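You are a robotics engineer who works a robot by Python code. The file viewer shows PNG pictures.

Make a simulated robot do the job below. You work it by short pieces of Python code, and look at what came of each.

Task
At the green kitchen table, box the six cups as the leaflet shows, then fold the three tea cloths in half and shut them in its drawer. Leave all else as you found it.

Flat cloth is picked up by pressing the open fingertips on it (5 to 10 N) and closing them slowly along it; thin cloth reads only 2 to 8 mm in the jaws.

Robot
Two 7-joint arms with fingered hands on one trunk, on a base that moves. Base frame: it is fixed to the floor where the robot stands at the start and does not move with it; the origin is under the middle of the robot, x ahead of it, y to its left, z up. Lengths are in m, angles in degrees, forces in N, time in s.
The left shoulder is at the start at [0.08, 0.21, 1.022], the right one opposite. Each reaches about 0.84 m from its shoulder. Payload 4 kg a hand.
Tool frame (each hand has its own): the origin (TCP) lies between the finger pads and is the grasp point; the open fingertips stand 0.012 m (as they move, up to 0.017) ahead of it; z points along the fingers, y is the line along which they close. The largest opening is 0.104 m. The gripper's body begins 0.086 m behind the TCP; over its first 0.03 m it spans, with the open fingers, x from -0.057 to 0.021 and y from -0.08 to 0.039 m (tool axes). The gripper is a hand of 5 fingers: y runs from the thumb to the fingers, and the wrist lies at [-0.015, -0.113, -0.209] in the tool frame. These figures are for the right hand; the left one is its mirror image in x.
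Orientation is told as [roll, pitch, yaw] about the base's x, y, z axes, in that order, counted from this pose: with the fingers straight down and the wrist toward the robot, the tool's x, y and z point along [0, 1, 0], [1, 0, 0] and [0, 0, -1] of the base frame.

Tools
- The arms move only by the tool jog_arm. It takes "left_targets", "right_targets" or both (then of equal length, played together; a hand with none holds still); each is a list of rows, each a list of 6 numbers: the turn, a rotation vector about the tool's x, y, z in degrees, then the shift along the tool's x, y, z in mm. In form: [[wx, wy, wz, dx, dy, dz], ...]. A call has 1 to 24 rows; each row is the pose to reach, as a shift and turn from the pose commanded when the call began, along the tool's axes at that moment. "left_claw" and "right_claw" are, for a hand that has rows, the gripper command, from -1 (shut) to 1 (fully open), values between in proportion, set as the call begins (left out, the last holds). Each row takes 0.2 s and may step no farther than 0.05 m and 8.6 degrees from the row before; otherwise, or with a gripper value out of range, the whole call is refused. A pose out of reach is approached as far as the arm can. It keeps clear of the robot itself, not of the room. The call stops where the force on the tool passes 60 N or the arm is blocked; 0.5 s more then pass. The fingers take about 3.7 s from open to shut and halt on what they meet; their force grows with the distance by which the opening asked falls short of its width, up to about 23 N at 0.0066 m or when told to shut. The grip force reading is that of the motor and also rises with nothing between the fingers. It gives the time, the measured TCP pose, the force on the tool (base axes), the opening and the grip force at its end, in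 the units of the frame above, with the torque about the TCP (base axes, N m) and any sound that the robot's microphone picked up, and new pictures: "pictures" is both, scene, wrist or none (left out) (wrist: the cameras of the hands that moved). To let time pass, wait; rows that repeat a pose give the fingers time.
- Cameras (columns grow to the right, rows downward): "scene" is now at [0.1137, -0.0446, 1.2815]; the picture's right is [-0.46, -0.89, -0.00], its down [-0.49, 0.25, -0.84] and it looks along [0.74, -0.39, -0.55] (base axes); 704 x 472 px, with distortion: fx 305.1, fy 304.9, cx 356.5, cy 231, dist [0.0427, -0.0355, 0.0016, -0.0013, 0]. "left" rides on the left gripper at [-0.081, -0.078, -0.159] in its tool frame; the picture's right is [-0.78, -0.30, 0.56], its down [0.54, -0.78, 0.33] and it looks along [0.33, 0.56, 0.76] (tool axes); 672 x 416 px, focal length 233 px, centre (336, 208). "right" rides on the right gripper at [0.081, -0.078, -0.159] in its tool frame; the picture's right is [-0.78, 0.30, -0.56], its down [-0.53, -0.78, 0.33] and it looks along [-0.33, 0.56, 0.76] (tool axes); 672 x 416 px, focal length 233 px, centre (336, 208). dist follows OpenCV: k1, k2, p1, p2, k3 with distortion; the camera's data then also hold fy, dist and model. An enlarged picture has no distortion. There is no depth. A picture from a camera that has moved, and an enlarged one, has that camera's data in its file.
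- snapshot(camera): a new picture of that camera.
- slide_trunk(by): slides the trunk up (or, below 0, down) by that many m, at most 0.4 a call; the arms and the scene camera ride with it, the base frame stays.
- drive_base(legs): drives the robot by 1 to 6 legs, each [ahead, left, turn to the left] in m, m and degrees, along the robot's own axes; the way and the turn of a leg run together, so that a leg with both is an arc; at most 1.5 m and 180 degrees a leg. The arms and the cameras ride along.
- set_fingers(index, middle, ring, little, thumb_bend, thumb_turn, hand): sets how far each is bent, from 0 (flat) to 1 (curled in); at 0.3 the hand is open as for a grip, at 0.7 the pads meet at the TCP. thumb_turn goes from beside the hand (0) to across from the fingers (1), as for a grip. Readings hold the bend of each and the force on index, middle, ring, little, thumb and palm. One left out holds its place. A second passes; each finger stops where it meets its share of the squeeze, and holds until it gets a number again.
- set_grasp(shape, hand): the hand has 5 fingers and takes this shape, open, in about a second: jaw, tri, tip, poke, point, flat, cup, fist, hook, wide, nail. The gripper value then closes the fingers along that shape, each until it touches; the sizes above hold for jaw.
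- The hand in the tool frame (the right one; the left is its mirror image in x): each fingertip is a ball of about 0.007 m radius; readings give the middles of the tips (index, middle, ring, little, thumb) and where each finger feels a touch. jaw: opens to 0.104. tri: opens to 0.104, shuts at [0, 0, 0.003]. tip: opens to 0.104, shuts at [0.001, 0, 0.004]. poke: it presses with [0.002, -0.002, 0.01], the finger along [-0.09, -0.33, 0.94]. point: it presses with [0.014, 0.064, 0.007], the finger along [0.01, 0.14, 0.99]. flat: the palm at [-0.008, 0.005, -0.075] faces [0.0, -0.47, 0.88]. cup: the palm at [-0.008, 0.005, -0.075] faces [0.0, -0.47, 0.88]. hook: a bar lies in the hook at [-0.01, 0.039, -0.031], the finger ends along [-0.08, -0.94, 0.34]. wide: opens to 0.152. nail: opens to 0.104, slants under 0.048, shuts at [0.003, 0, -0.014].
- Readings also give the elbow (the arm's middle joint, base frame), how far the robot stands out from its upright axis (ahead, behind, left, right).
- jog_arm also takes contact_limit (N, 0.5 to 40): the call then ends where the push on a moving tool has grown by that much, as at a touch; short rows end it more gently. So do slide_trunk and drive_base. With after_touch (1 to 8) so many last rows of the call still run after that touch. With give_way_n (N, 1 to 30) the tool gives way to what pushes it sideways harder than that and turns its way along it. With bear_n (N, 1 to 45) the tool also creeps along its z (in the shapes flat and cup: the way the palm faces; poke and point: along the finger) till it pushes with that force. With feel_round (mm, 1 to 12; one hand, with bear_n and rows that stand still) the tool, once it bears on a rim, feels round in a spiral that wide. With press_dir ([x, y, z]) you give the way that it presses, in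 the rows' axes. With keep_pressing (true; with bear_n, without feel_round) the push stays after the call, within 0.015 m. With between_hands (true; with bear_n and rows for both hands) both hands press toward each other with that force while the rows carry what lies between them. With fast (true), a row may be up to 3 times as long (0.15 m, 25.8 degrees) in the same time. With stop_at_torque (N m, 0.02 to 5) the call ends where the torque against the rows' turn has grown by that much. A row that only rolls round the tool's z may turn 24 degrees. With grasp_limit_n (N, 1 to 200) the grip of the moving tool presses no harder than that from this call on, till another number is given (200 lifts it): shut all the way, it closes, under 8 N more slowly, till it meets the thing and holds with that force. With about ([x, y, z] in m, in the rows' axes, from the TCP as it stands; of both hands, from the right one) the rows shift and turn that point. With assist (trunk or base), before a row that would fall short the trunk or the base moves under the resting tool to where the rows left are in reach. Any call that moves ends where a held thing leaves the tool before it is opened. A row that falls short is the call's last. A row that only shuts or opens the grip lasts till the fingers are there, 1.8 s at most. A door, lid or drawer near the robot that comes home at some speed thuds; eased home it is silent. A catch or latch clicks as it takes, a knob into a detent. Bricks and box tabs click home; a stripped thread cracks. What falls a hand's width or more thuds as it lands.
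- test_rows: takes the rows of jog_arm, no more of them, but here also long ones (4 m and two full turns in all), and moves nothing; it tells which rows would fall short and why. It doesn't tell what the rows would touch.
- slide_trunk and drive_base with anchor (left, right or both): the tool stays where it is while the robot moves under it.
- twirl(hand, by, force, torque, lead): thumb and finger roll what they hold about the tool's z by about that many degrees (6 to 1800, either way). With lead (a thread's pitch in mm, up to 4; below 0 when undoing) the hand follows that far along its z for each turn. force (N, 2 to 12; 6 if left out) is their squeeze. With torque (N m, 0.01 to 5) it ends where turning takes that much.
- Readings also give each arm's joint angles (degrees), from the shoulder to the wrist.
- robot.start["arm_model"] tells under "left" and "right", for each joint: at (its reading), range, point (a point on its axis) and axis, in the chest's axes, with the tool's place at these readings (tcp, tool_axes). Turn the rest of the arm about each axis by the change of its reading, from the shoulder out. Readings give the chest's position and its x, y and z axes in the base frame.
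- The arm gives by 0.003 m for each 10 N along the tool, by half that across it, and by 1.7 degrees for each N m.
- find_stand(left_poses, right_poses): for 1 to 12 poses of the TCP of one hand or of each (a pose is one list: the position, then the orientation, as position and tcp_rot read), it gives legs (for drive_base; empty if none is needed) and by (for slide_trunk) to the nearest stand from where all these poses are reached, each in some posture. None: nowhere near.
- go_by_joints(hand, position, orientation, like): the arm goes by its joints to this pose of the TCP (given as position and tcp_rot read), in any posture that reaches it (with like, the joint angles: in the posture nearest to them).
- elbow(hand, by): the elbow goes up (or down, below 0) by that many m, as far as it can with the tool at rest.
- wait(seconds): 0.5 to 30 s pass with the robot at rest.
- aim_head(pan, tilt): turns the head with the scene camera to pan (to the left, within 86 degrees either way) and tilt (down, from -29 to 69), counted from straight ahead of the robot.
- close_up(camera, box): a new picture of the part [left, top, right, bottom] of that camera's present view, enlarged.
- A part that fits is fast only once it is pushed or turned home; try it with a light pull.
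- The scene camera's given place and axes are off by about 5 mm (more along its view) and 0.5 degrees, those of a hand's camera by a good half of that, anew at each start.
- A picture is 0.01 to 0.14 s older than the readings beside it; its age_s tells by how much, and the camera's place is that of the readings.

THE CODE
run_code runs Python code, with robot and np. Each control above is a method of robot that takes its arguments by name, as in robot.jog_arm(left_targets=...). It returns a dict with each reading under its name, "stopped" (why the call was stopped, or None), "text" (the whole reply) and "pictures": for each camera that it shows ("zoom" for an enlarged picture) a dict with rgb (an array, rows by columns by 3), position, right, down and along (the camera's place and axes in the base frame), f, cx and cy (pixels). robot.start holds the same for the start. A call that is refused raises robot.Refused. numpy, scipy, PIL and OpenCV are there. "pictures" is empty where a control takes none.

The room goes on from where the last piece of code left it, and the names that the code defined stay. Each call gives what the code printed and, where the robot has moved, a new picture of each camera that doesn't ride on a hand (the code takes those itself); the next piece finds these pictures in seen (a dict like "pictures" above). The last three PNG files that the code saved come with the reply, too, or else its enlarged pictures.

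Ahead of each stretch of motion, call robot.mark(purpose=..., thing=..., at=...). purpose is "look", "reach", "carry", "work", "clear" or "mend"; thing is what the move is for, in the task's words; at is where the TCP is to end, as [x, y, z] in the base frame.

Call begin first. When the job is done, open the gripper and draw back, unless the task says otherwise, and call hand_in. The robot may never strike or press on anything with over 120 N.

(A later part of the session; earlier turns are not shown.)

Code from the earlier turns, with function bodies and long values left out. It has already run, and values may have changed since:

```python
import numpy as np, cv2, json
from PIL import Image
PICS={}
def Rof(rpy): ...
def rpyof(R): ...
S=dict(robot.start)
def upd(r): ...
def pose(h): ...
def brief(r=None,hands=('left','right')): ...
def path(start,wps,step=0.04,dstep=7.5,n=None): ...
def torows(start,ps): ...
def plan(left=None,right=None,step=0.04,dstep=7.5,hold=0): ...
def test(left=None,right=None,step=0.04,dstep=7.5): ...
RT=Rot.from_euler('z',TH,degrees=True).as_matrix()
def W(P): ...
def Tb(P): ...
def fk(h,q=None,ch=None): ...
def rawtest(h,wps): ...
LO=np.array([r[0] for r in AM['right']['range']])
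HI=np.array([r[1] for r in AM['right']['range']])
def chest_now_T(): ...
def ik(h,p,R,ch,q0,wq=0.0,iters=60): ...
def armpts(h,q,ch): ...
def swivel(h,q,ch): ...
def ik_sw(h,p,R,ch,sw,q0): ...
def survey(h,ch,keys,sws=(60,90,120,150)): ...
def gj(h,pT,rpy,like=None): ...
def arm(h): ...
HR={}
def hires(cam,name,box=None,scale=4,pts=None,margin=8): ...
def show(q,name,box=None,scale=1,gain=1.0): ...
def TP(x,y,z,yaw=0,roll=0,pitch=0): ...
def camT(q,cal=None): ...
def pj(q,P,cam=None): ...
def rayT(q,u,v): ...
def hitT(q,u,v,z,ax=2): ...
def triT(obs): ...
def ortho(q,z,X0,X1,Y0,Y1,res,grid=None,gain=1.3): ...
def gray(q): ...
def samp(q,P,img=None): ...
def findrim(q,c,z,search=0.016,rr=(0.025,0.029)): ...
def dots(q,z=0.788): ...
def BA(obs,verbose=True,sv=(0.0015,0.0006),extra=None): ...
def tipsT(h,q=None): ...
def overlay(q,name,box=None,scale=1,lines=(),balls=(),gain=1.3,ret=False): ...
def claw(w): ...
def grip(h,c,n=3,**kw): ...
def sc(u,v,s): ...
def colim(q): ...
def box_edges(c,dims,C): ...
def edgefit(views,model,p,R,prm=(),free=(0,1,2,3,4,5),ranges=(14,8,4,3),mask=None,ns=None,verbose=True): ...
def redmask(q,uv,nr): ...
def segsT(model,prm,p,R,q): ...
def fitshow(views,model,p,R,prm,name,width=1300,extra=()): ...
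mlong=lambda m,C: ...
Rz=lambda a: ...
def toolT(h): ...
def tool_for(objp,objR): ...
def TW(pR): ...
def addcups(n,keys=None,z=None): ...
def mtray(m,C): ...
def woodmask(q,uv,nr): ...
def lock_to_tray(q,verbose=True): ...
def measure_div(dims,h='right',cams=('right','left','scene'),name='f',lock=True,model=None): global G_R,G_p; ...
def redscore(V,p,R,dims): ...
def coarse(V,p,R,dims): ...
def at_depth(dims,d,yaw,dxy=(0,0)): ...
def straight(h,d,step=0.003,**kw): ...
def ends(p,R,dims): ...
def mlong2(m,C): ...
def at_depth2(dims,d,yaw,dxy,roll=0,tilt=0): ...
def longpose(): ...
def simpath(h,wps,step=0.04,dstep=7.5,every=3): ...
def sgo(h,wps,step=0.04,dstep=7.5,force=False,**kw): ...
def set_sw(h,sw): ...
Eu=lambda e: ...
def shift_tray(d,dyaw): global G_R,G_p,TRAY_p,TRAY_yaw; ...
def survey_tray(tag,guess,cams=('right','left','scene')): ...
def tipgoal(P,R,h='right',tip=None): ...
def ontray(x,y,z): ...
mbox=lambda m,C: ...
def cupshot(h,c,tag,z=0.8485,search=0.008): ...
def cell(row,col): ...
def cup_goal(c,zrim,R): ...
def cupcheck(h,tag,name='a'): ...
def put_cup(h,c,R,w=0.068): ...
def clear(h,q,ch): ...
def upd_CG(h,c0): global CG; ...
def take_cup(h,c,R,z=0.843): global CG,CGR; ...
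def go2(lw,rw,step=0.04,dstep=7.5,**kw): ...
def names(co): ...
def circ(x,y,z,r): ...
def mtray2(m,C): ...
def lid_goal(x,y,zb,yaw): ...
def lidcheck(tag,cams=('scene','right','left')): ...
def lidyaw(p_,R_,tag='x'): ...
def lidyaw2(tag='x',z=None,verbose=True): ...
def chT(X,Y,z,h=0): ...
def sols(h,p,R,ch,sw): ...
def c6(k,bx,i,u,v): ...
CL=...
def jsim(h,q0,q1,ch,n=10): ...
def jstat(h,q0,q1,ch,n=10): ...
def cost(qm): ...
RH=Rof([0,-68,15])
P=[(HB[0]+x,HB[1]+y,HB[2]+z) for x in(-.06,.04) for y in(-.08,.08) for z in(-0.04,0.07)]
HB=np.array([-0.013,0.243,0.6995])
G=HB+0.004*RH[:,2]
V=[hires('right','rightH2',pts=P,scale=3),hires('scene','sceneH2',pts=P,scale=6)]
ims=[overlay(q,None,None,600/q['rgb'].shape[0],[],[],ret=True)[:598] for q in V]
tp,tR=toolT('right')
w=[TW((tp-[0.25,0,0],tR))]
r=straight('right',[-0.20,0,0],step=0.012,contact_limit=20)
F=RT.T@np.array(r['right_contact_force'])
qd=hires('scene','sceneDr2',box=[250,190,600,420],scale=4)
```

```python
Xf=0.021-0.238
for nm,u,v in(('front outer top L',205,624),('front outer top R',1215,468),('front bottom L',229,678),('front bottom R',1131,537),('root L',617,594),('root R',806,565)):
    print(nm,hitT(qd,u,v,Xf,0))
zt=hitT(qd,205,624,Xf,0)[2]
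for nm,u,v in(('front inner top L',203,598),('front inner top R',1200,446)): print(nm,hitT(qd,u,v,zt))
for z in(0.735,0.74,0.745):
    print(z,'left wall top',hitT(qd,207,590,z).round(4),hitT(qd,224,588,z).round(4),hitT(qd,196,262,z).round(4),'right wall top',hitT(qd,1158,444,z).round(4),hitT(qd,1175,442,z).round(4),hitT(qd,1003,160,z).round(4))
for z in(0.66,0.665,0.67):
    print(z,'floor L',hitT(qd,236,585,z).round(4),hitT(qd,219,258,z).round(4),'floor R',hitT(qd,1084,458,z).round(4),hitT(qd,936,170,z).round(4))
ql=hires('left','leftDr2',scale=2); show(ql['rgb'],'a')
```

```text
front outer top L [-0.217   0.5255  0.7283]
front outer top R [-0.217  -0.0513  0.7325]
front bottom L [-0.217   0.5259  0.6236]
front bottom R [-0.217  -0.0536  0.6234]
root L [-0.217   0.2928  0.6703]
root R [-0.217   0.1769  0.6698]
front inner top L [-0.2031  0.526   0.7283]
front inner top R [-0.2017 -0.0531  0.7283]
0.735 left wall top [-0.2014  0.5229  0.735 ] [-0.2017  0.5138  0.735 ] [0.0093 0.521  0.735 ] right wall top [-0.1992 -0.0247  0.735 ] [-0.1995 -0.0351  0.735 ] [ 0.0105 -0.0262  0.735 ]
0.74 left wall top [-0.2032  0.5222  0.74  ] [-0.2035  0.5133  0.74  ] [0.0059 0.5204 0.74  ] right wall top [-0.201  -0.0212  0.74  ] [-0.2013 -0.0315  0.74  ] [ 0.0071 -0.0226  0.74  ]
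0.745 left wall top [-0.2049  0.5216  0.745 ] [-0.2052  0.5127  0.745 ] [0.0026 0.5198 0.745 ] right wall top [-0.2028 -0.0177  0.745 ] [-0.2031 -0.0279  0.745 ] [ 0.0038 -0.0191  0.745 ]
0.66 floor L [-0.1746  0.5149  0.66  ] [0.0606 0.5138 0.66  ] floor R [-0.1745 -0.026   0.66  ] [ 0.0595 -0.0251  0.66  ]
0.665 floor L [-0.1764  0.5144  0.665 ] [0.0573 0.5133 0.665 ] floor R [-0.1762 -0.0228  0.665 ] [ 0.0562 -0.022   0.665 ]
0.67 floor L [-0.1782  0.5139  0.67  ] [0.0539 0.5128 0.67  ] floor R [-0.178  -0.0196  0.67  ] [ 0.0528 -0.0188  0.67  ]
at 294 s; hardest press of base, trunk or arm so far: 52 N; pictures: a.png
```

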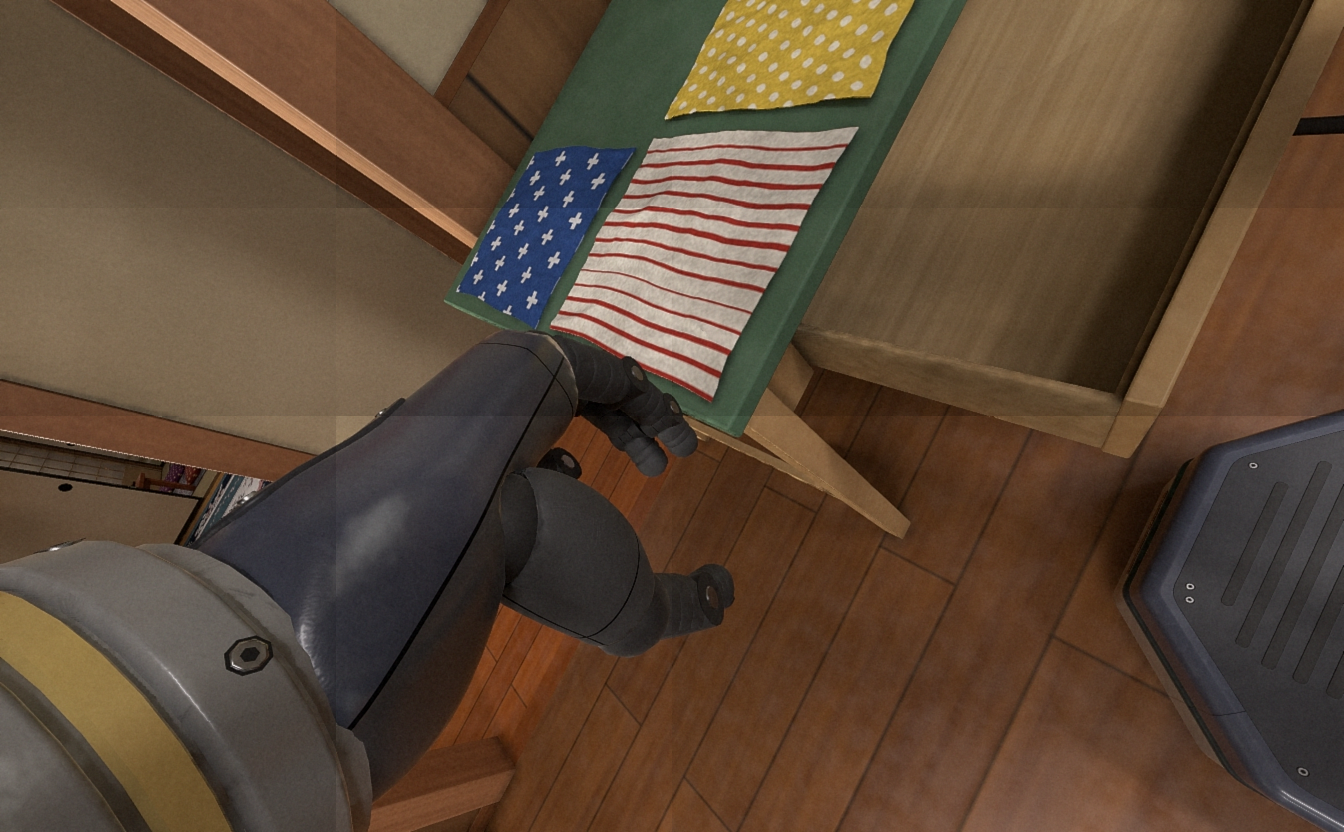

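```python
print('outer top L',triT([(qd,205,624),(ql,1162,407)]))
print('inner top L',triT([(qd,203,598),(ql,1124,400)]))
print('outer bottom L',triT([(qd,229,678),(ql,1129,458)]))
Xf=-0.2265
for nm,u,v in(('front outer top L',205,624),('front outer top R',1215,468),('front bottom L',229,678),('front bottom R',1131,537),('root L',617,594),('root R',806,565)):
    print(nm,hitT(qd,u,v,Xf,0))
for X in(-0.208,-0.21): print('floor-front junction',hitT(ql,1160,310,X,0),hitT(ql,1240,110,X,0))
print('left wall top',hitT(ql,1118,405,0.52,1),hitT(ql,800,340,0.52,1),'bottom',hitT(ql,1105,448,0.52,1),hitT(ql,812,366,0.52,1))
o=ortho(qd,0.665,-0.3,0.1,-0.08,0.6,0.0006,0.05); Image.fromarray(o).save('a.png')
q=hires('left','leftDr3',box=[520,120,640,240],scale=6); show(q['rgb'],'b',) 
```

```text
outer top L (array([-0.2248,  0.5226,  0.7517]), array([0.0002, 0.0002]))
inner top L (array([-0.21  ,  0.5231,  0.7495]), array([0.0004, 0.0004]))
outer bottom L (array([-0.225 ,  0.523 ,  0.6514]), array([0.0003, 0.0003]))
front outer top L [-0.2265  0.5218  0.7576]
front outer top R [-0.2265 -0.0297  0.7616]
front bottom L [-0.2265  0.5222  0.6575]
front bottom R [-0.2265 -0.0318  0.6572]
root L [-0.2265  0.2993  0.7021]
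root R [-0.2265  0.1885  0.7016]
floor-front junction [-0.208   0.5252  0.8523] [-0.208   0.5825  1.0063]
floor-front junction [-0.21  0.64  1.05] [-0.21    0.649   1.0742]
left wall top [-0.2082  0.52    0.7331] [0.0202 0.52   0.7069] bottom [-0.2115  0.52    0.6483] [0.0327 0.52   0.6399]
at 294 s; hardest press of base, trunk or arm so far: 52 N; pictures: a.png, b.png
```

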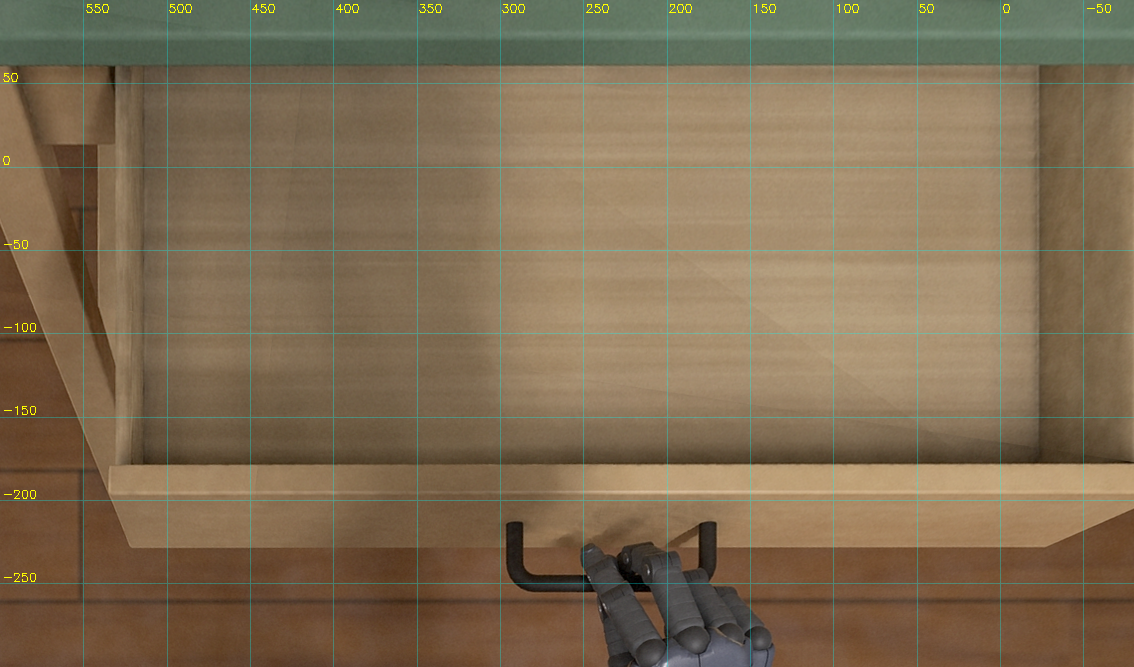

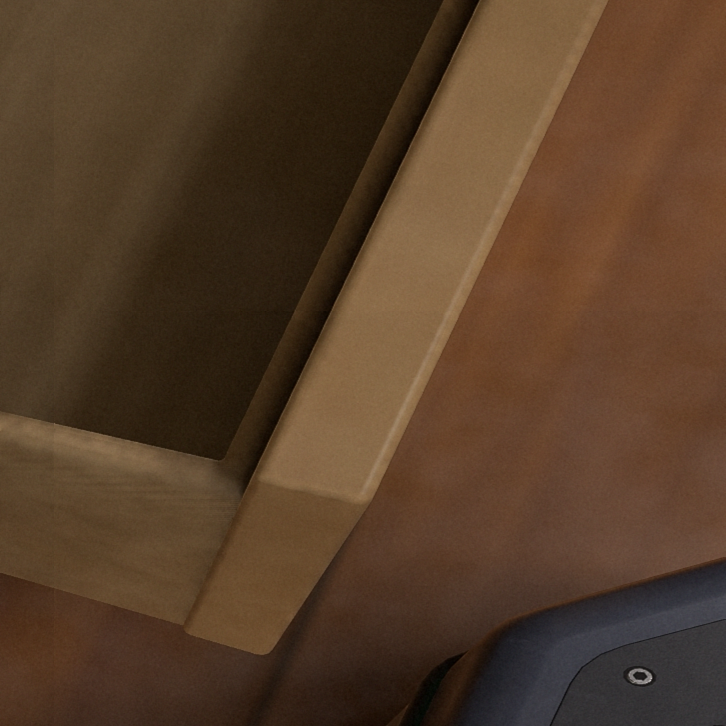

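```python
q=PICS['wl2']; c4=lambda u,v:(q,470+(u+.5)/4-.5,120+(v+.5)/4-.5)
cam2=Tb(PICS['t2']['position']); cam3=Tb(PICS['t3']['position']); print(cam2,cam3,HR['scene3']['base'],Tb(list(HR['scene3']['base'][:2])+[0]))
for z in(0.12,0.16,0.2):
    print(z,'front edge',hitT(*c4(172,355),z).round(3),hitT(*c4(232,560),z).round(3),'sides',hitT(*c4(600,112),z).round(3),hitT(*c4(520,715),z).round(3),'column',hitT(*c4(652,272),z+0.01).round(3),hitT(*c4(762,457),z+0.01).round(3))
q=hires('right','rightBody',scale=1); show(q['rgb'],'a')
ims=[np.asarray(PICS[k]['rgb']).astype(np.uint8) for k in('w_left1','w_right1','wl3','wr3')]
Image.fromarray(np.vstack([np.hstack(ims[:2]),np.hstack(ims[2:])])).save('b.png')
```

```text
[-0.2595  0.1004  1.6761] [-0.0227 -0.0497  1.6748] [1.401, -0.1598, -176.4] [-0.1263 -0.0324  0.    ]
0.12 front edge [-0.13  -0.021  0.12 ] [-0.121  0.205  0.12 ] sides [-0.515 -0.179  0.12 ] [-0.278  0.358  0.12 ] column [-0.484 -0.007  0.13 ] [-0.483  0.167  0.13 ]
0.16 front edge [-0.127 -0.007  0.16 ] [-0.117  0.211  0.16 ] sides [-0.498 -0.16   0.16 ] [-0.27   0.359  0.16 ] column [-0.469  0.006  0.17 ] [-0.468  0.174  0.17 ]
0.2 front edge [-0.123  0.006  0.2  ] [-0.114  0.217  0.2  ] sides [-0.482 -0.142  0.2  ] [-0.261  0.36   0.2  ] column [-0.453  0.019  0.21 ] [-0.452  0.182  0.21 ]
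at 294 s; hardest press of base, trunk or arm so far: 52 N; pictures: a.png, b.png
```

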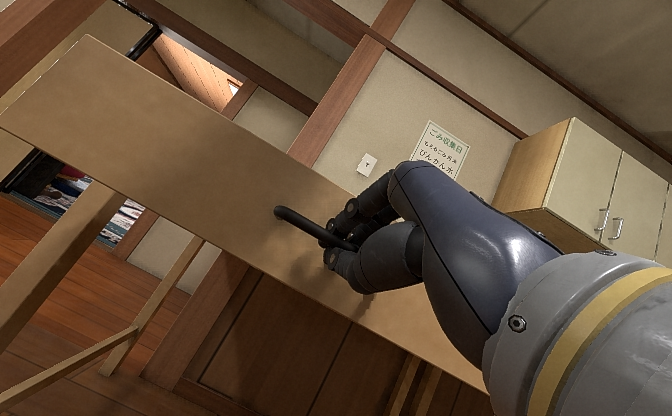

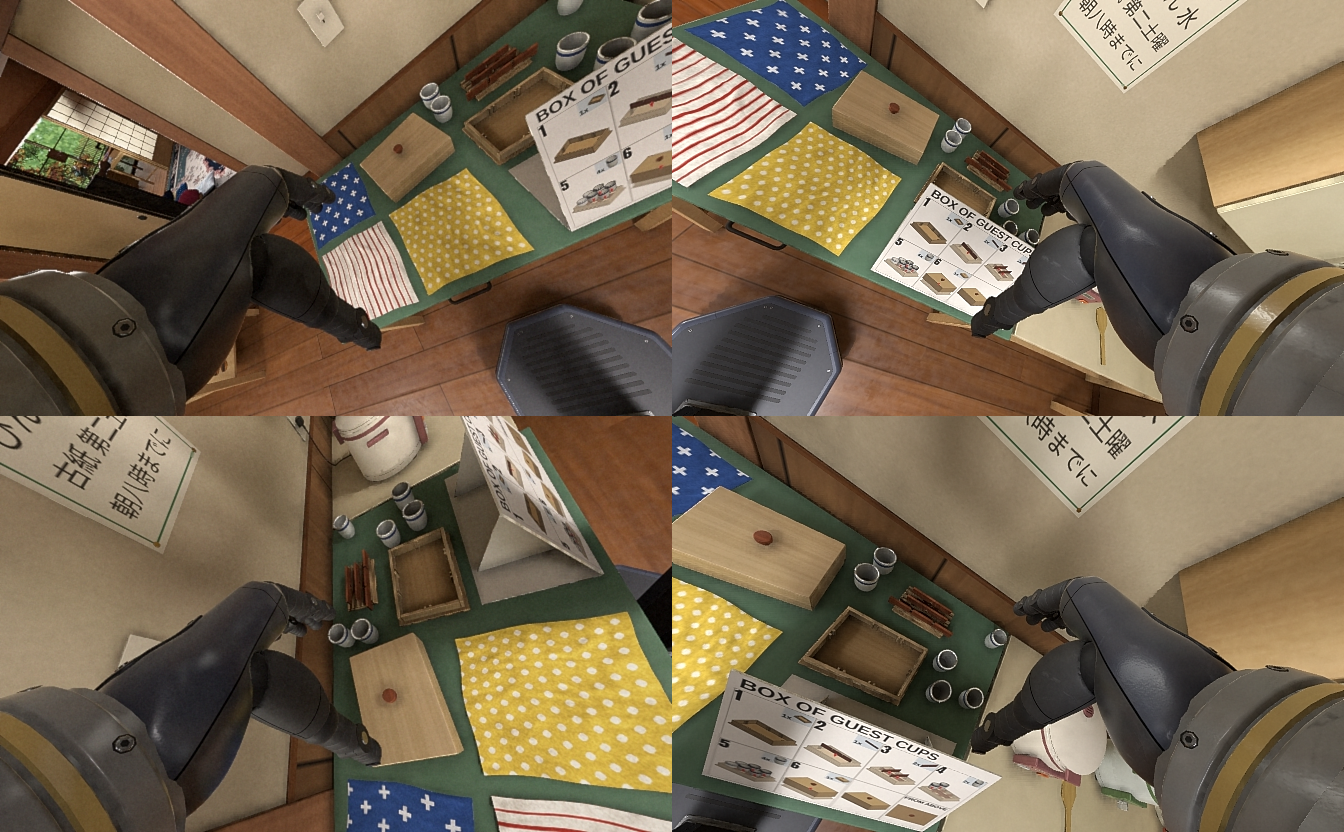

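```python
tp,tR=toolT('right'); w=[TW((tp-[0.10,0,0],tR))]; print(simpath('right',w,0.012,7.5,3)); test(right=w,step=0.012)
robot.mark(purpose="work",thing="drawer",at=list(W(tp-[0.10,0,0])))
r=straight('right',[-0.10,0,0],step=0.012,contact_limit=10); arm('right'); print(r['right_fingertips'])
F=RT.T@np.array(r['right_contact_force']); print('F',F)
```

```text
2 [-0.28   0.243  0.697] [  1. -68.  14.] [  16.  -30.   19.   60.  138.  -90. -151.] e0.000 sw83 (0.395, 'hand-leaf')
5 [-0.313  0.243  0.697] [  1. -68.  14.] [  15.  -33.   22.   59.  139.  -94. -152.] e0.000 sw98 (0.424, 'hand-leaf')
8 [-0.347  0.243  0.697] [  1. -68.  14.] [  14.  -36.   24.   57.  139.  -98. -153.] e0.000 sw108 (0.454, 'hand-leaf')
{'clear': (0.376, 'hand-leaf'), 'err': 0.0, 'margin': 17, 'j6': 87, 'jump': 2, 'sw': 108, 'n': 9, 'ok': True}
every row is in reach
STOPPED: stopped in row 8 (right hand): the force on the tool changed by as much as was asked; the commanded pose now lies on the row's line, as far along as the tool got
right p [1.6125, -0.4226, 0.6958] rot [1.4, -68.1, -163.0] F [-5.7, -1.8, 0.0] w 0.0 gf 23.3 ff [17.0, 0.1, 0.0, 0.1, 22.4, 0.1]
  > right_touch: [[0.0112, 0.0041, -0.0068], -, -, -, [0.0009, -0.0045, -0.0084]]
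  > right joints allow a turn about the tool's z of: [0.0, -40.0]
  > hardest press of base, trunk or arm so far: 52 N
  > stops so far: 1
  > stopped in row 8 (right hand): the force on the tool changed by as much as was asked; the commanded pose now lies on the row's line, as far along as the tool got
right T [-0.321   0.243   0.6958] [  1.4 -68.1  13.4] q [  17.7  -33.3   22.9   58.2  136.3  -95.9 -150.9] sw 99 elbow [-0.64  0.31  0.92] (0.432, 'hand-leaf')
[[0.0099, 0.0029, 0.0034], [-0.0088, -0.0031, -0.0003], [-0.0252, -0.0039, -0.0657], [-0.0368, -0.0044, -0.0707], [0.0008, -0.0051, 0.0014]]
F [5.8008 1.4426 0.    ]
at 298 s; hardest press of base, trunk or arm so far: 52 N; pictures: scene
```

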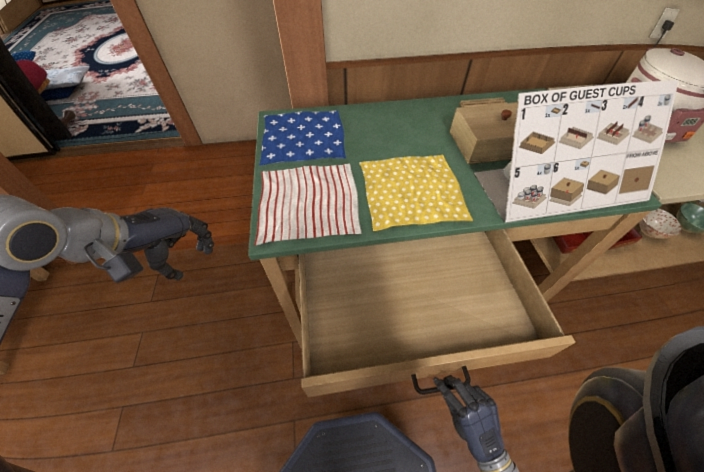

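```python
ZT=0.7824
def pinch_poses(nm,inl=0.025,inr=0.025,yl=-10,yr=10,z=0.83,pit=-1.0):
    c_=CL[nm]; xl=c_['xl']+(c_['xr']-c_['xl'])*inl/0.263; xr=c_['xr']+(c_['xl']-c_['xr'])*inr/0.263
    return (np.array([xl,c_['yl']-inl,z]),Rof([0,pit,yl])),(np.array([xr,c_['yr']+inr,z]),Rof([0,pit,yr]))
PL,PR=pinch_poses('red',z=0.82)
tp,tR=toolT('right')
p1_=tp-0.027*tR[:,2]
rw=[TW((p1_,tR)),TW((np.array([-0.345,0.215,0.80]),Rof([0,-66,20]))),TW((np.array([-0.2,0.2,0.87]),Rof([0,-55,35]))),TW((np.array([-0.02,0.27,0.90]),Rof([0,-25,40]))),TW((PR[0]+[-0.02,-0.01,0.04],Rof([0,-4,17]))),TW(PR)]
print(simpath('right',rw,0.04,7.5,1)); test(right=rw)
lw=[TW((PL[0]+[-0.03,0.01,0.05],Rof([0,0,-14]))),TW(PL)]
print(simpath('left',lw,0.04,7.5,2)); test(left=lw,right=rw)
```

```text
0 [-0.345  0.234  0.718] [  1. -68.  14.] [  17.  -38.   26.   63.  137.  -97. -147.] e0.000 sw101 (0.445, 'hand-leaf')
1 [-0.345  0.225  0.756] [  1. -67.  17.] [  16.  -43.   28.   75.  137.  -94. -141.] e0.000 sw95 (0.436, 'hand-leaf')
2 [-0.345  0.216  0.795] [  0. -66.  20.] [  15.  -47.   31.   85.  138.  -92. -134.] e0.000 sw91 (0.43, 'hand-leaf')
3 [-0.315  0.212  0.815] [ -1. -64.  24.] [  11.  -46.   32.   92.  135.  -85. -128.] e0.000 sw79 (0.397, 'hand-leaf')
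4 [-0.279  0.208  0.832] [ -1. -61.  27.] [   6.  -43.   35.   98.  132.  -79. -120.] e0.000 sw66 (0.361, 'hand-leaf')
5 [-0.244  0.205  0.849] [ -1. -58.  31.] [  -2.  -39.   40.  102.  127.  -74. -111.] e0.000 sw54 (0.327, 'hand-leaf')
6 [-0.209  0.201  0.866] [ -0. -56.  34.] [ -12.  -34.   48.  104.  121.  -71. -101.] e0.000 sw44 (0.296, 'hand-leaf')
7 [-0.173  0.211  0.875] [ -0. -50.  36.] [-22. -29.  54. 107. 111. -65. -90.] e0.000 sw37 (0.273, 'hand-leaf')
8 [-0.137  0.225  0.881] [ -0. -44.  37.] [-35. -24.  63. 110.  97. -61. -77.] e0.000 sw30 (0.258, 'hand-leaf')
9 [-0.1    0.239  0.887] [ -0. -38.  38.] [-56. -15.  82. 110.  81. -66. -63.] e0.000 sw19 (0.245, 'hand-leaf')
10 [-0.064  0.253  0.893] [ -0. -32.  39.] [-89. -23. 103. 108.  73. -60. -49.] e0.000 sw26 (0.235, 'hand-leaf')
11 [-0.028  0.267  0.899] [ -0. -26.  40.] [-106.  -38.  105.  103.   71.  -54.  -34.] e0.000 sw40 (0.23, 'hand-leaf')
12 [0.006 0.286 0.893] [  1. -21.  36.] [-106.  -62.   88.   99.   70.  -34.   -8.] e0.068 sw70 (0.194, 'hand-leaf')
13 [0.038 0.306 0.885] [  1. -17.  31.] [-106.  -62.   91.   97.   56.  -40.    9.] e0.152 sw68 (0.152, 'hand-leaf')
14 [0.071 0.327 0.876] [  1. -12.  26.] [-106.  -65.   90.   95.   47.  -45.   25.] e0.236 sw71 (0.12, 'hand-leaf')
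15 [0.103 0.347 0.867] [ 1. -8. 21.] [-106.  -66.   90.   94.   41.  -52.   37.] e0.318 sw71 (0.099, 'hand-leaf')
16 [0.133 0.365 0.854] [ 0. -4. 16.] [-106.  -66.   90.   92.   37.  -60.   47.] e0.393 sw72 (0.089, 'hand-leaf')
17 [0.15  0.374 0.82 ] [ 0. -1. 10.] [-106.  -50.   86.   91.   37.  -93.   62.] e0.536 sw61 (0.147, 'hand-leaf')
{'clear': (0.089, 'hand-leaf'), 'err': 0.5361, 'margin': 0, 'j6': 34, 'jump': 33, 'sw': 61, 'n': 18, 'ok': False}
right hand would fall short: row 13, 14, 15, 16, 17, 18 (row 13: joint 1 at its end (1 is at the shoulder); short by 0.026 m and 4.0 degrees; another posture of the arm reaches the last pose; with assist the robot looks for a place from which the rows are in reach)
1 [-0.033  0.657  0.911] [ -0.  -0. -29.] [ 60.  63. -76. 102.  61. -71.   7.] e0.000 sw60 (0.623, 'hand-wall')
3 [0.037 0.63  0.893] [ -0.  -0. -22.] [ 46.  64. -74.  87.  54. -67.  14.] e0.000 sw61 (0.555, 'hand-wall')
5 [0.107 0.603 0.874] [ -0.  -0. -16.] [ 31.  67. -72.  69.  51. -62.  19.] e0.000 sw63 (0.487, 'hand-wall')
7 [0.154 0.587 0.82 ] [  0.  -1. -10.] [ 21.  66. -72.  51.  46. -52.  23.] e0.000 sw64 (0.444, 'hand-wall')
{'clear': (0.444, 'hand-wall'), 'err': 0.0, 'margin': 38, 'j6': 52, 'jump': 10, 'sw': 64, 'n': 8, 'ok': True}
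right hand would fall short: row 13, 14, 15, 16, 17, 18 (row 13: joint 1 at its end (1 is at the shoulder); short by 0.026 m and 4.0 degrees; another posture of the arm reaches the last pose; with assist the robot looks for a place from which the rows are in reach)
at 298 s; hardest press of base, trunk or arm so far: 52 N; pictures: scene
```

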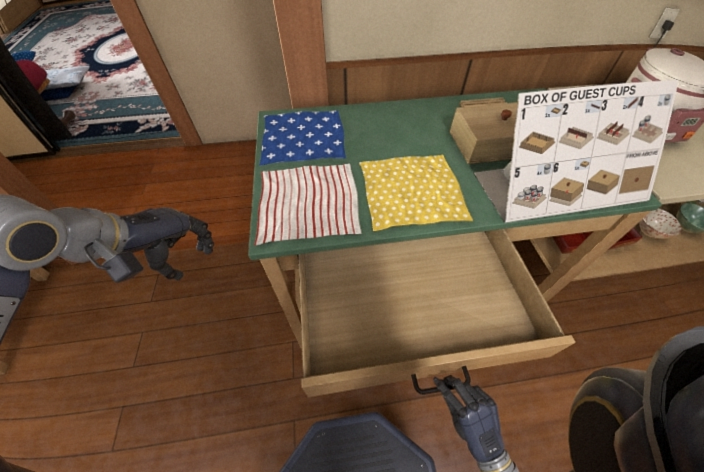

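```python
ch=chest_now_T(); qn=np.array(S['right_joint angles'])
def simq(h,q,ch,start,wps,step=0.04,dstep=7.5,verbose=False):
    emax=0; marg=999; j6=999; jump=0; worst=(9,)
    for i,(pp,RR) in enumerate(path(start,wps,step,dstep)):
        q2,e=ik(h,pp,RR,ch,q); jump=max(jump,np.abs(q2-q).max()); q=q2; emax=max(emax,e); marg=min(marg,np.minimum(q-LO,HI-q).min()); j6=min(j6,abs(q[5])); worst=min(worst,clear(h,q,ch))
        if verbose: print(i,pp.round(3),rpyof(RR).round(),q.round(),fk(h,q,ch)[2][3].round(2))
    return q,dict(err=round(float(emax),4),marg=round(float(marg)),j6=round(float(j6)),jump=round(float(jump)),clear=worst)
hovR=(PR[0]+[-0.03,-0.02,0.07],Rof([0,-4,18]))
qh,e=ik_sw('right',*hovR,ch,45,np.array([10,60,-50,60,40,-55,15.])); print(qh.round())
w0=[(p1_,tR),(np.array([-0.345,0.215,0.81]),Rof([0,-66,20])),(np.array([-0.27,0.205,0.875]),Rof([0,-58,28]))]
qa,s=simq('right',qn,ch,(tp,tR),w0); print(qa.round(),s)
jsim('right',qa,qh,ch)
for y1,yaw1,pit1,z1 in((0.12,45,-45,0.88),(0.15,50,-35,0.88),(0.10,55,-40,0.9),(0.05,50,-45,0.9),(0.25,45,-60,0.86),(0.28,30,-60,0.86)):
    w=w0[:2]+[(np.array([-0.2,(0.215+y1)/2,0.86]),Rof([0,-55,(20+yaw1)/2])),(np.array([-0.03,y1,z1]),Rof([0,pit1,yaw1])),hovR]
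    qa2,s=simq('right',qn,ch,(tp,tR),w); print(y1,yaw1,pit1,qa2.round(),s); test(right=[TW(x_) for x_ in w])
```

```text
[ 20.  59. -54.  67.  37. -65.  13.]
[   3.  -46.   40.  108.  130.  -73. -111.] {'err': 0.0, 'marg': 17, 'j6': 73, 'jump': 11, 'clear': (0.36, 'hand-leaf')}
0.0 [-0.27   0.205  0.875] z axis [ 0.75  0.4  -0.53] wrist [-0.47  0.08  0.89] elbow [-0.69  0.27  0.97] dev 0.00 (0.36, 'hand-leaf')
0.1 [-0.228  0.257  0.857] z axis [ 0.65  0.58 -0.49] wrist [-0.41  0.11  0.86] elbow [-0.65  0.27  0.93] dev 0.04 (0.326, 'hand-leaf')
0.2 [-0.186  0.31   0.851] z axis [ 0.5   0.73 -0.45] wrist [-0.35  0.13  0.85] elbow [-0.61  0.27  0.9 ] dev 0.07 (0.307, 'hand-leaf')
0.3 [-0.147  0.362  0.853] z axis [ 0.34  0.83 -0.45] wrist [-0.28  0.16  0.85] elbow [-0.56  0.26  0.88] dev 0.11 (0.285, 'wrist-leaf')
0.4 [-0.115  0.407  0.858] z axis [ 0.16  0.86 -0.48] wrist [-0.21  0.19  0.87] elbow [-0.51  0.25  0.86] dev 0.14 (0.254, 'wrist-leaf')
0.5 [-0.085  0.441  0.862] z axis [ 0.01  0.83 -0.56] wrist [-0.16  0.22  0.9 ] elbow [-0.45  0.24  0.86] dev 0.16 (0.245, 'wrist-leaf')
0.6 [-0.055  0.461  0.861] z axis [-0.09  0.73 -0.67] wrist [-0.11  0.24  0.94] elbow [-0.4   0.22  0.87] dev 0.16 (0.251, 'wrist-leaf')
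0.7 [-0.022  0.464  0.858] z axis [-0.13  0.6  -0.79] wrist [-0.07  0.27  0.98] elbow [-0.35  0.2   0.89] dev 0.16 (0.262, 'wrist-leaf')
0.8 [0.019 0.447 0.856] z axis [-0.11  0.43 -0.9 ] wrist [-0.04  0.28  1.02] elbow [-0.3   0.18  0.92] dev 0.13 (0.274, 'wrist-leaf')
0.9 [0.067 0.41  0.864] z axis [-0.04  0.23 -0.97] wrist [-0.02  0.3   1.06] elbow [-0.27  0.16  0.95] dev 0.08 (0.284, 'wrist-leaf')
1.0 [0.12  0.354 0.89 ] z axis [ 0.07  0.02 -1.  ] wrist [0.   0.3  1.09] elbow [-0.24  0.14  1.  ] dev 0.00 (0.287, 'fore-leaf')
0.12 45 -45 [-106.  -66.   94.   94.   42.  -61.   42.] {'err': 0.3607, 'marg': 0, 'j6': 30, 'jump': 29, 'clear': (0.101, 'hand-leaf')}
right hand would fall short: row 15, 16, 17, 18, 19 (row 15: joint 1 at its end (1 is at the shoulder); short by 0.012 m and 2.0 degrees; another posture of the arm reaches the last pose; with assist the robot looks for a place from which the rows are in reach)
0.15 50 -35 [-106.  -66.   94.   94.   42.  -61.   42.] {'err': 0.3607, 'marg': 0, 'j6': 35, 'jump': 27, 'clear': (0.102, 'hand-leaf')}
right hand would fall short: row 14, 15, 16, 17, 18 (row 14: joint 1 at its end (1 is at the shoulder); short by 0.021 m and 4.0 degrees; another posture of the arm reaches the last pose; with assist the robot looks for a place from which the rows are in reach)
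0.1 55 -40 [-106.  -66.   94.   94.   42.  -61.   42.] {'err': 0.3607, 'marg': 0, 'j6': 36, 'jump': 26, 'clear': (0.1, 'hand-leaf')}
right hand would fall short: row 16, 17, 18, 19, 20 (row 16: joint 1, 2 at its end (1 is at the shoulder); short by 0.04 m and 7.0 degrees; another posture of the arm reaches the last pose; with assist the robot looks for a place from which the rows are in reach)
0.05 50 -45 [-106.  -66.   94.   94.   42.  -61.   42.] {'err': 0.3607, 'marg': 0, 'j6': 33, 'jump': 25, 'clear': (0.098, 'hand-leaf')}
right hand would fall short: row 17, 18, 19, 20, 21 (row 17: joint 1, 2 at its end (1 is at the shoulder); short by 0.038 m and 6.0 degrees; another posture of the arm reaches the last pose; with assist the robot looks for a place from which the rows are in reach)
0.25 45 -60 [-26.  53.  36.  67. -12. -74. -27.] {'err': 0.0, 'marg': 18, 'j6': 64, 'jump': 15, 'clear': (0.176, 'wrist-leaf')}
every row is in reach
0.28 30 -60 [-15.  49.  15.  67.  -0. -75. -17.] {'err': 0.0, 'marg': 17, 'j6': 44, 'jump': 19, 'clear': (0.228, 'hand-leaf')}
every row is in reach
at 298 s; hardest press of base, trunk or arm so far: 52 N; pictures: scene
```

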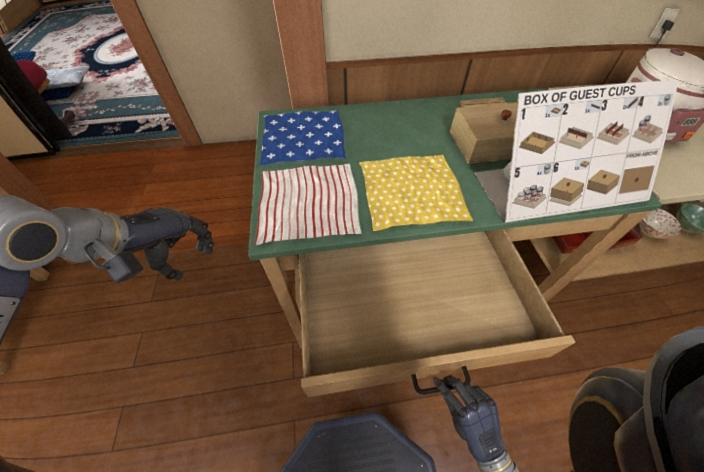

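```python
best=[]
for y1,yaw1,pit1,x1 in((0.31,30,-60,-0.03),(0.34,35,-60,-0.03),(0.36,40,-55,-0.03),(0.39,45,-55,-0.03),(0.35,40,-50,-0.05),(0.33,30,-50,-0.03),(0.40,45,-45,-0.05),(0.42,50,-40,-0.08)):
    w=w0[:2]+[(np.array([-0.2,(0.215+y1)/2,0.85]),Rof([0,(-66+pit1)/2,(20+yaw1)/2])),(np.array([x1,y1,0.87]),Rof([0,pit1,yaw1])),hovR]
    qa2,s=simq('right',qn,ch,(tp,tR),w); print(y1,yaw1,pit1,qa2.round(),round(swivel('right',qa2,ch)),s); test(right=[TW(x_) for x_ in w])
```

```text
0.31 30 -60 [-11.  48.   7.  67.   4. -75. -14.] -5 {'err': 0.0, 'marg': 18, 'j6': 40, 'jump': 21, 'clear': (0.256, 'hand-leaf')}
every row is in reach
0.34 35 -60 [-10.  48.   6.  67.   5. -75. -13.] -4 {'err': 0.0, 'marg': 18, 'j6': 42, 'jump': 20, 'clear': (0.261, 'wrist-leaf')}
every row is in reach
0.36 40 -55 [-12.  48.   9.  67.   3. -75. -15.] -7 {'err': 0.0, 'marg': 18, 'j6': 48, 'jump': 17, 'clear': (0.261, 'wrist-leaf')}
every row is in reach
0.39 45 -55 [-11.  48.   8.  67.   4. -75. -14.] -6 {'err': 0.0, 'marg': 18, 'j6': 49, 'jump': 15, 'clear': (0.258, 'wrist-leaf')}
every row is in reach
0.35 40 -50 [-15.  49.  15.  67.   0. -75. -17.] -11 {'err': 0.0, 'marg': 18, 'j6': 49, 'jump': 17, 'clear': (0.272, 'wrist-leaf')}
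every row is in reach
0.33 30 -50 [-13.  48.  10.  67.   3. -75. -15.] -7 {'err': 0.0, 'marg': 17, 'j6': 39, 'jump': 19, 'clear': (0.276, 'hand-leaf')}
every row is in reach
0.4 45 -45 [-14.  49.  12.  67.   2. -75. -16.] -9 {'err': 0.0, 'marg': 17, 'j6': 46, 'jump': 14, 'clear': (0.288, 'wrist-leaf')}
every row is in reach
0.42 50 -40 [-15.  49.  14.  67.   0. -75. -17.] -11 {'err': 0.0, 'marg': 17, 'j6': 48, 'jump': 13, 'clear': (0.288, 'wrist-leaf')}
every row is in reach
at 298 s; hardest press of base, trunk or arm so far: 52 N; pictures: scene
```

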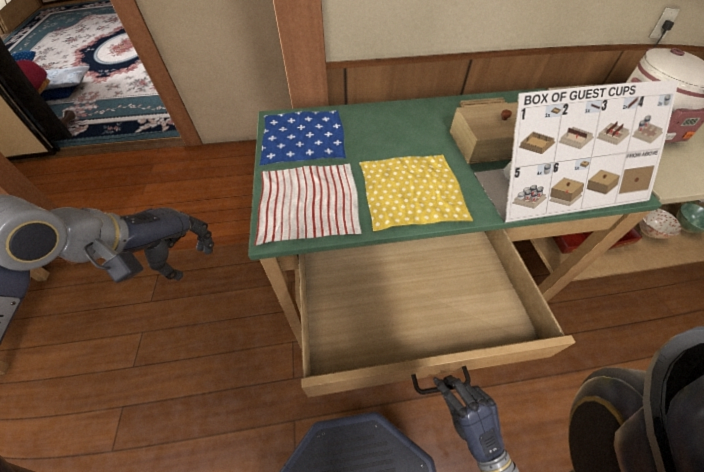

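```python
robot.mark(purpose="clear",thing="drawer handle",at=list(W(p1_)))
grip('right',claw(0.028),1)
tp,tR=toolT('right'); p1_=tp-0.028*tR[:,2]
PL,PR=pinch_poses('red',z=0.815)
hovR=(PR[0]+[-0.03,-0.015,0.065],Rof([0,-6,18]))
rw=[TW(x_) for x_ in[(p1_,tR),(np.array([-0.347,0.222,0.81]),Rof([0,-66,19])),(np.array([-0.2,0.277,0.855]),Rof([0,-63,27])),(np.array([-0.03,0.335,0.885]),Rof([0,-56,35])),hovR,PR]]
lw=[TW((PL[0]+[-0.03,0.02,0.06],Rof([0,0,-16]))),TW(PL)]
print(simpath('right',rw,0.04,7.5,3)); print(simpath('left',lw,0.04,7.5,0)); test(left=lw,right=rw)
pl=plan(lw,rw,0.04,7.5); print(len(pl['right']),[Tb(x_[0]).round(3).tolist() for x_ in pl['right'][:4]])
```

```text
right p [1.6124, -0.4229, 0.6951] rot [2.2, -68.1, -163.9] F [-2.0, -0.8, 0.7] w 0.0298 gf 0.0 ff [0.0, 0.0, 0.0, 0.0, 0.1, 0.0]
  > left_mean force: [-0.14, 1.04, -0.45]
  > right_mean force: [-2.57, -0.38, 2.18]
  > right joints allow a turn about the tool's z of: [0.0, -40.0]
  > hardest press of base, trunk or arm so far: 52 N
  > stops so far: 1
2 [-0.347  0.224  0.796] [  0. -66.  18.] [  17.  -48.   29.   85.  138.  -91. -136.] e0.000 sw94 (0.436, 'hand-leaf')
5 [-0.253  0.257  0.839] [ -0. -64.  24.] [  15.  -44.   20.  102.  130.  -73. -126.] e0.000 sw58 (0.365, 'hand-leaf')
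8 [-0.144  0.296  0.865] [ -0. -61.  30.] [   5.  -28.   15.  106.  116.  -53. -110.] e0.000 sw16 (0.305, 'hand-leaf')
11 [-0.033  0.334  0.885] [ -0. -56.  35.] [ -5.  -4.  17.  99.  92. -47. -87.] e0.000 sw2 (0.267, 'wrist-leaf')
14 [0.032 0.345 0.883] [  2. -35.  27.] [ -9.  13.  14.  98.  41. -51. -41.] e0.000 sw-3 (0.275, 'hand-leaf')
17 [0.096 0.355 0.881] [  1. -14.  20.] [-12.  36.  10.  80.  11. -67. -19.] e0.000 sw-6 (0.285, 'wrist-leaf')
20 [0.15  0.374 0.815] [ 0. -1. 10.] [-14.  51.   9.  48.  -5. -61.  -3.] e0.000 sw-7 (0.3, 'wrist-leaf')
{'clear': (0.267, 'wrist-leaf'), 'err': 0.0, 'margin': 17, 'j6': 45, 'jump': 18, 'sw': -7, 'n': 21, 'ok': True}
{'clear': (0.444, 'hand-wall'), 'err': 0.0, 'margin': 39, 'j6': 51, 'jump': 10, 'sw': 64, 'n': 8, 'ok': True}
every row is in reach
21 [[-0.346, 0.235, 0.717], [-0.346, 0.23, 0.756], [-0.347, 0.224, 0.796], [-0.324, 0.23, 0.817]]
at 301 s; hardest press of base, trunk or arm so far: 52 N; pictures: scene
```

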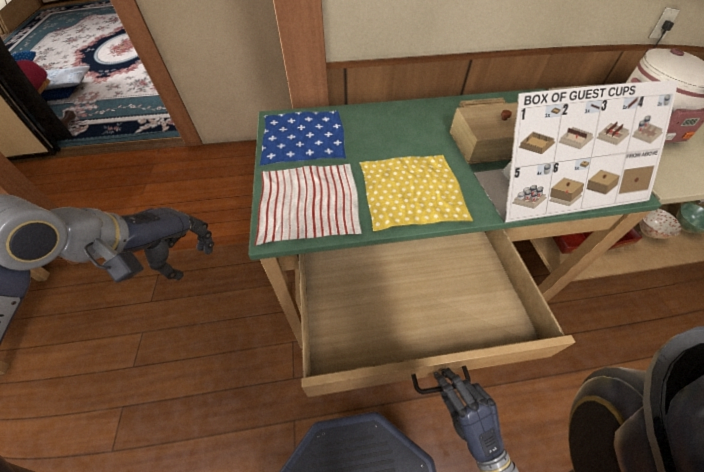

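```python
def gorows(L=None,R=None,dry=False,**kw):
    pl={h:v for h,v in(('left',L),('right',R)) if v is not None}
    k={h+'_targets':torows(pose(h),ps) for h,ps in pl.items()}
    t=robot.test_rows(**k)['text']; t='\n'.join(l for l in t.split('\n') if 'fingertips at' not in l); print(t)
    if dry: return
    if 'every row is in reach' not in t: raise RuntimeError('not in reach')
    r=upd(robot.jog_arm(**k,**kw)); brief(r,tuple(pl)); 
    for h in pl: arm(h)
    return r
p1_=tp-0.03*tR[:,2]; rw[1]=TW((np.array([-0.35,0.222,0.81]),Rof([0,-66,19])))
Rr=[TW((p1_,tR))]+path(TW((p1_,tR)),rw[1:],0.04,7.5)
Ll=path(pose('left'),lw,n=len(Rr)); print(len(Rr))
robot.mark(purpose="reach",thing="red-striped tea cloth",at=list(W([PR[0][0],PR[0][1],0.795])))
r=gorows(Ll,Rr,right_claw=claw(0.05),left_claw=claw(0.05))
print(tipsT('left'),tipsT('right'))
P=[(x,y,z) for x in(0,0.3) for y in(0.33,0.63) for z in(0.78,0.85)]
V=[hires('left','leftR0',pts=P,scale=2),hires('right','rightR0',pts=P,scale=2)]
show(np.hstack([cv2.resize(q['rgb'],None,fx=700/q['rgb'].shape[0],fy=700/q['rgb'].shape[0])[:698] for q in V]),'a')
```

```text
22
every row is in reach
left p [1.1593, -0.7939, 0.8147] rot [-0.1, -1.1, 173.6] F [-0.1, 0.5, -0.9] w 0.0478 gf 0.0 ff [0.0, 0.1, 0.0, 0.1, 0.1, 0.0]
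right p [1.1534, -0.5873, 0.8186] rot [-1.1, -1.3, -166.0] F [0.1, 0.1, 0.6] w 0.0492 gf 0.0 ff [0.1, 0.0, 0.0, 0.0, 0.0, 0.0]
  > left joints allow a turn about the tool's z of: [50.0, -70.0]
  > right joints allow a turn about the tool's z of: [70.0, -60.0]
  > hardest press of base, trunk or arm so far: 52 N
  > stops so far: 1
left T [0.1544 0.5854 0.8147] [ -0.1  -1.1 -10. ] q [ 21.2  65.  -72.9  51.8  46.1 -51.   23.2] sw 64 elbow [-0.22  0.78  1.03] (0.445, 'hand-wall')
right T [0.1474 0.3789 0.8186] [-1.1 -1.3 10.4] q [-16.   50.    8.6  50.8  -6.5 -62.   -2. ] sw -7 elbow [-0.26  0.3   0.95] (0.311, 'wrist-leaf')
[[0.1832 0.5713 0.811 ]
 [0.1869 0.5877 0.8116]
 [0.1508 0.6118 0.8701]
 [0.1521 0.6228 0.8767]
 [0.1231 0.5908 0.8107]] [[0.1773 0.3939 0.8149]
 [0.1803 0.376  0.8164]
 [0.1433 0.3544 0.8739]
 [0.1449 0.3411 0.8806]
 [0.1151 0.3739 0.8151]]
at 306 s; hardest press of base, trunk or arm so far: 52 N; pictures: scene, a.png
```

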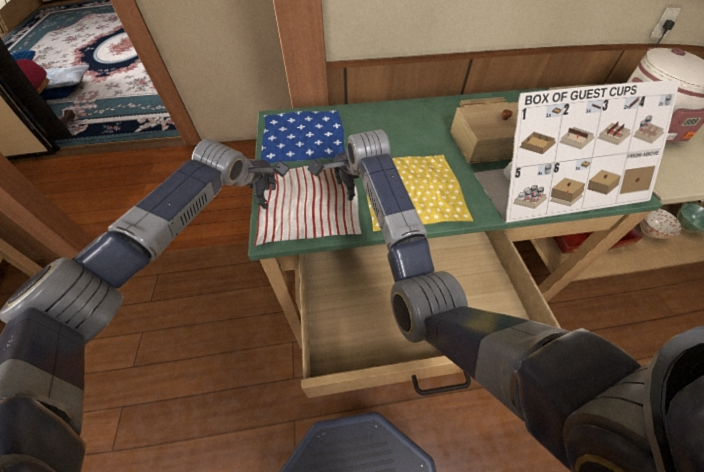

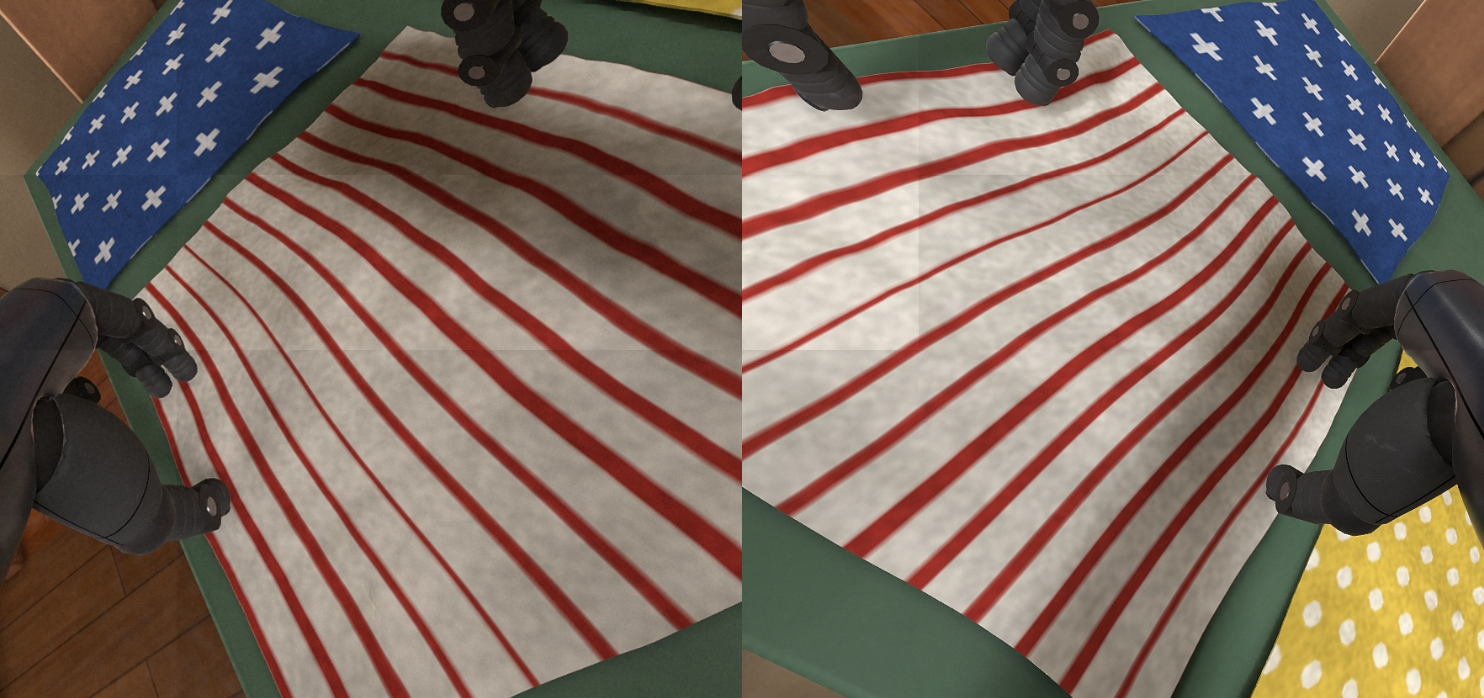

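```python
def topview(qs_,z,X0,X1,Y0,Y1,res,marks=(),grid=0.05,lines=()):
    ims=[]
    for q in qs_:
        o=ortho(q,z,X0,X1,Y0,Y1,res,grid).copy()
        for m in marks: cv2.circle(o,(int(round((Y1-m[1])/res)),int(round((X1-m[0])/res))),int(0.007/res),(0,255,0),1,cv2.LINE_AA)
        for l in lines: cv2.polylines(o,[np.array([[(Y1-m[1])/res,(X1-m[0])/res] for m in l]).round().astype(np.int32)],False,(255,0,255),1,cv2.LINE_AA)
        ims.append(o)
    return np.hstack(ims)
V=[hires('left','leftR0',scale=2),hires('right','rightR0',scale=2)]
mk=list(tipsT('left')[[0,1,4]])+list(tipsT('right')[[0,1,4]])
Image.fromarray(topview(V+[HR['sceneDr0']],0.786,-0.01,0.32,0.32,0.65,0.0006,mk)).save('a.png')
```

```text
at 306 s; hardest press of base, trunk or arm so far: 52 N; pictures: a.png
```

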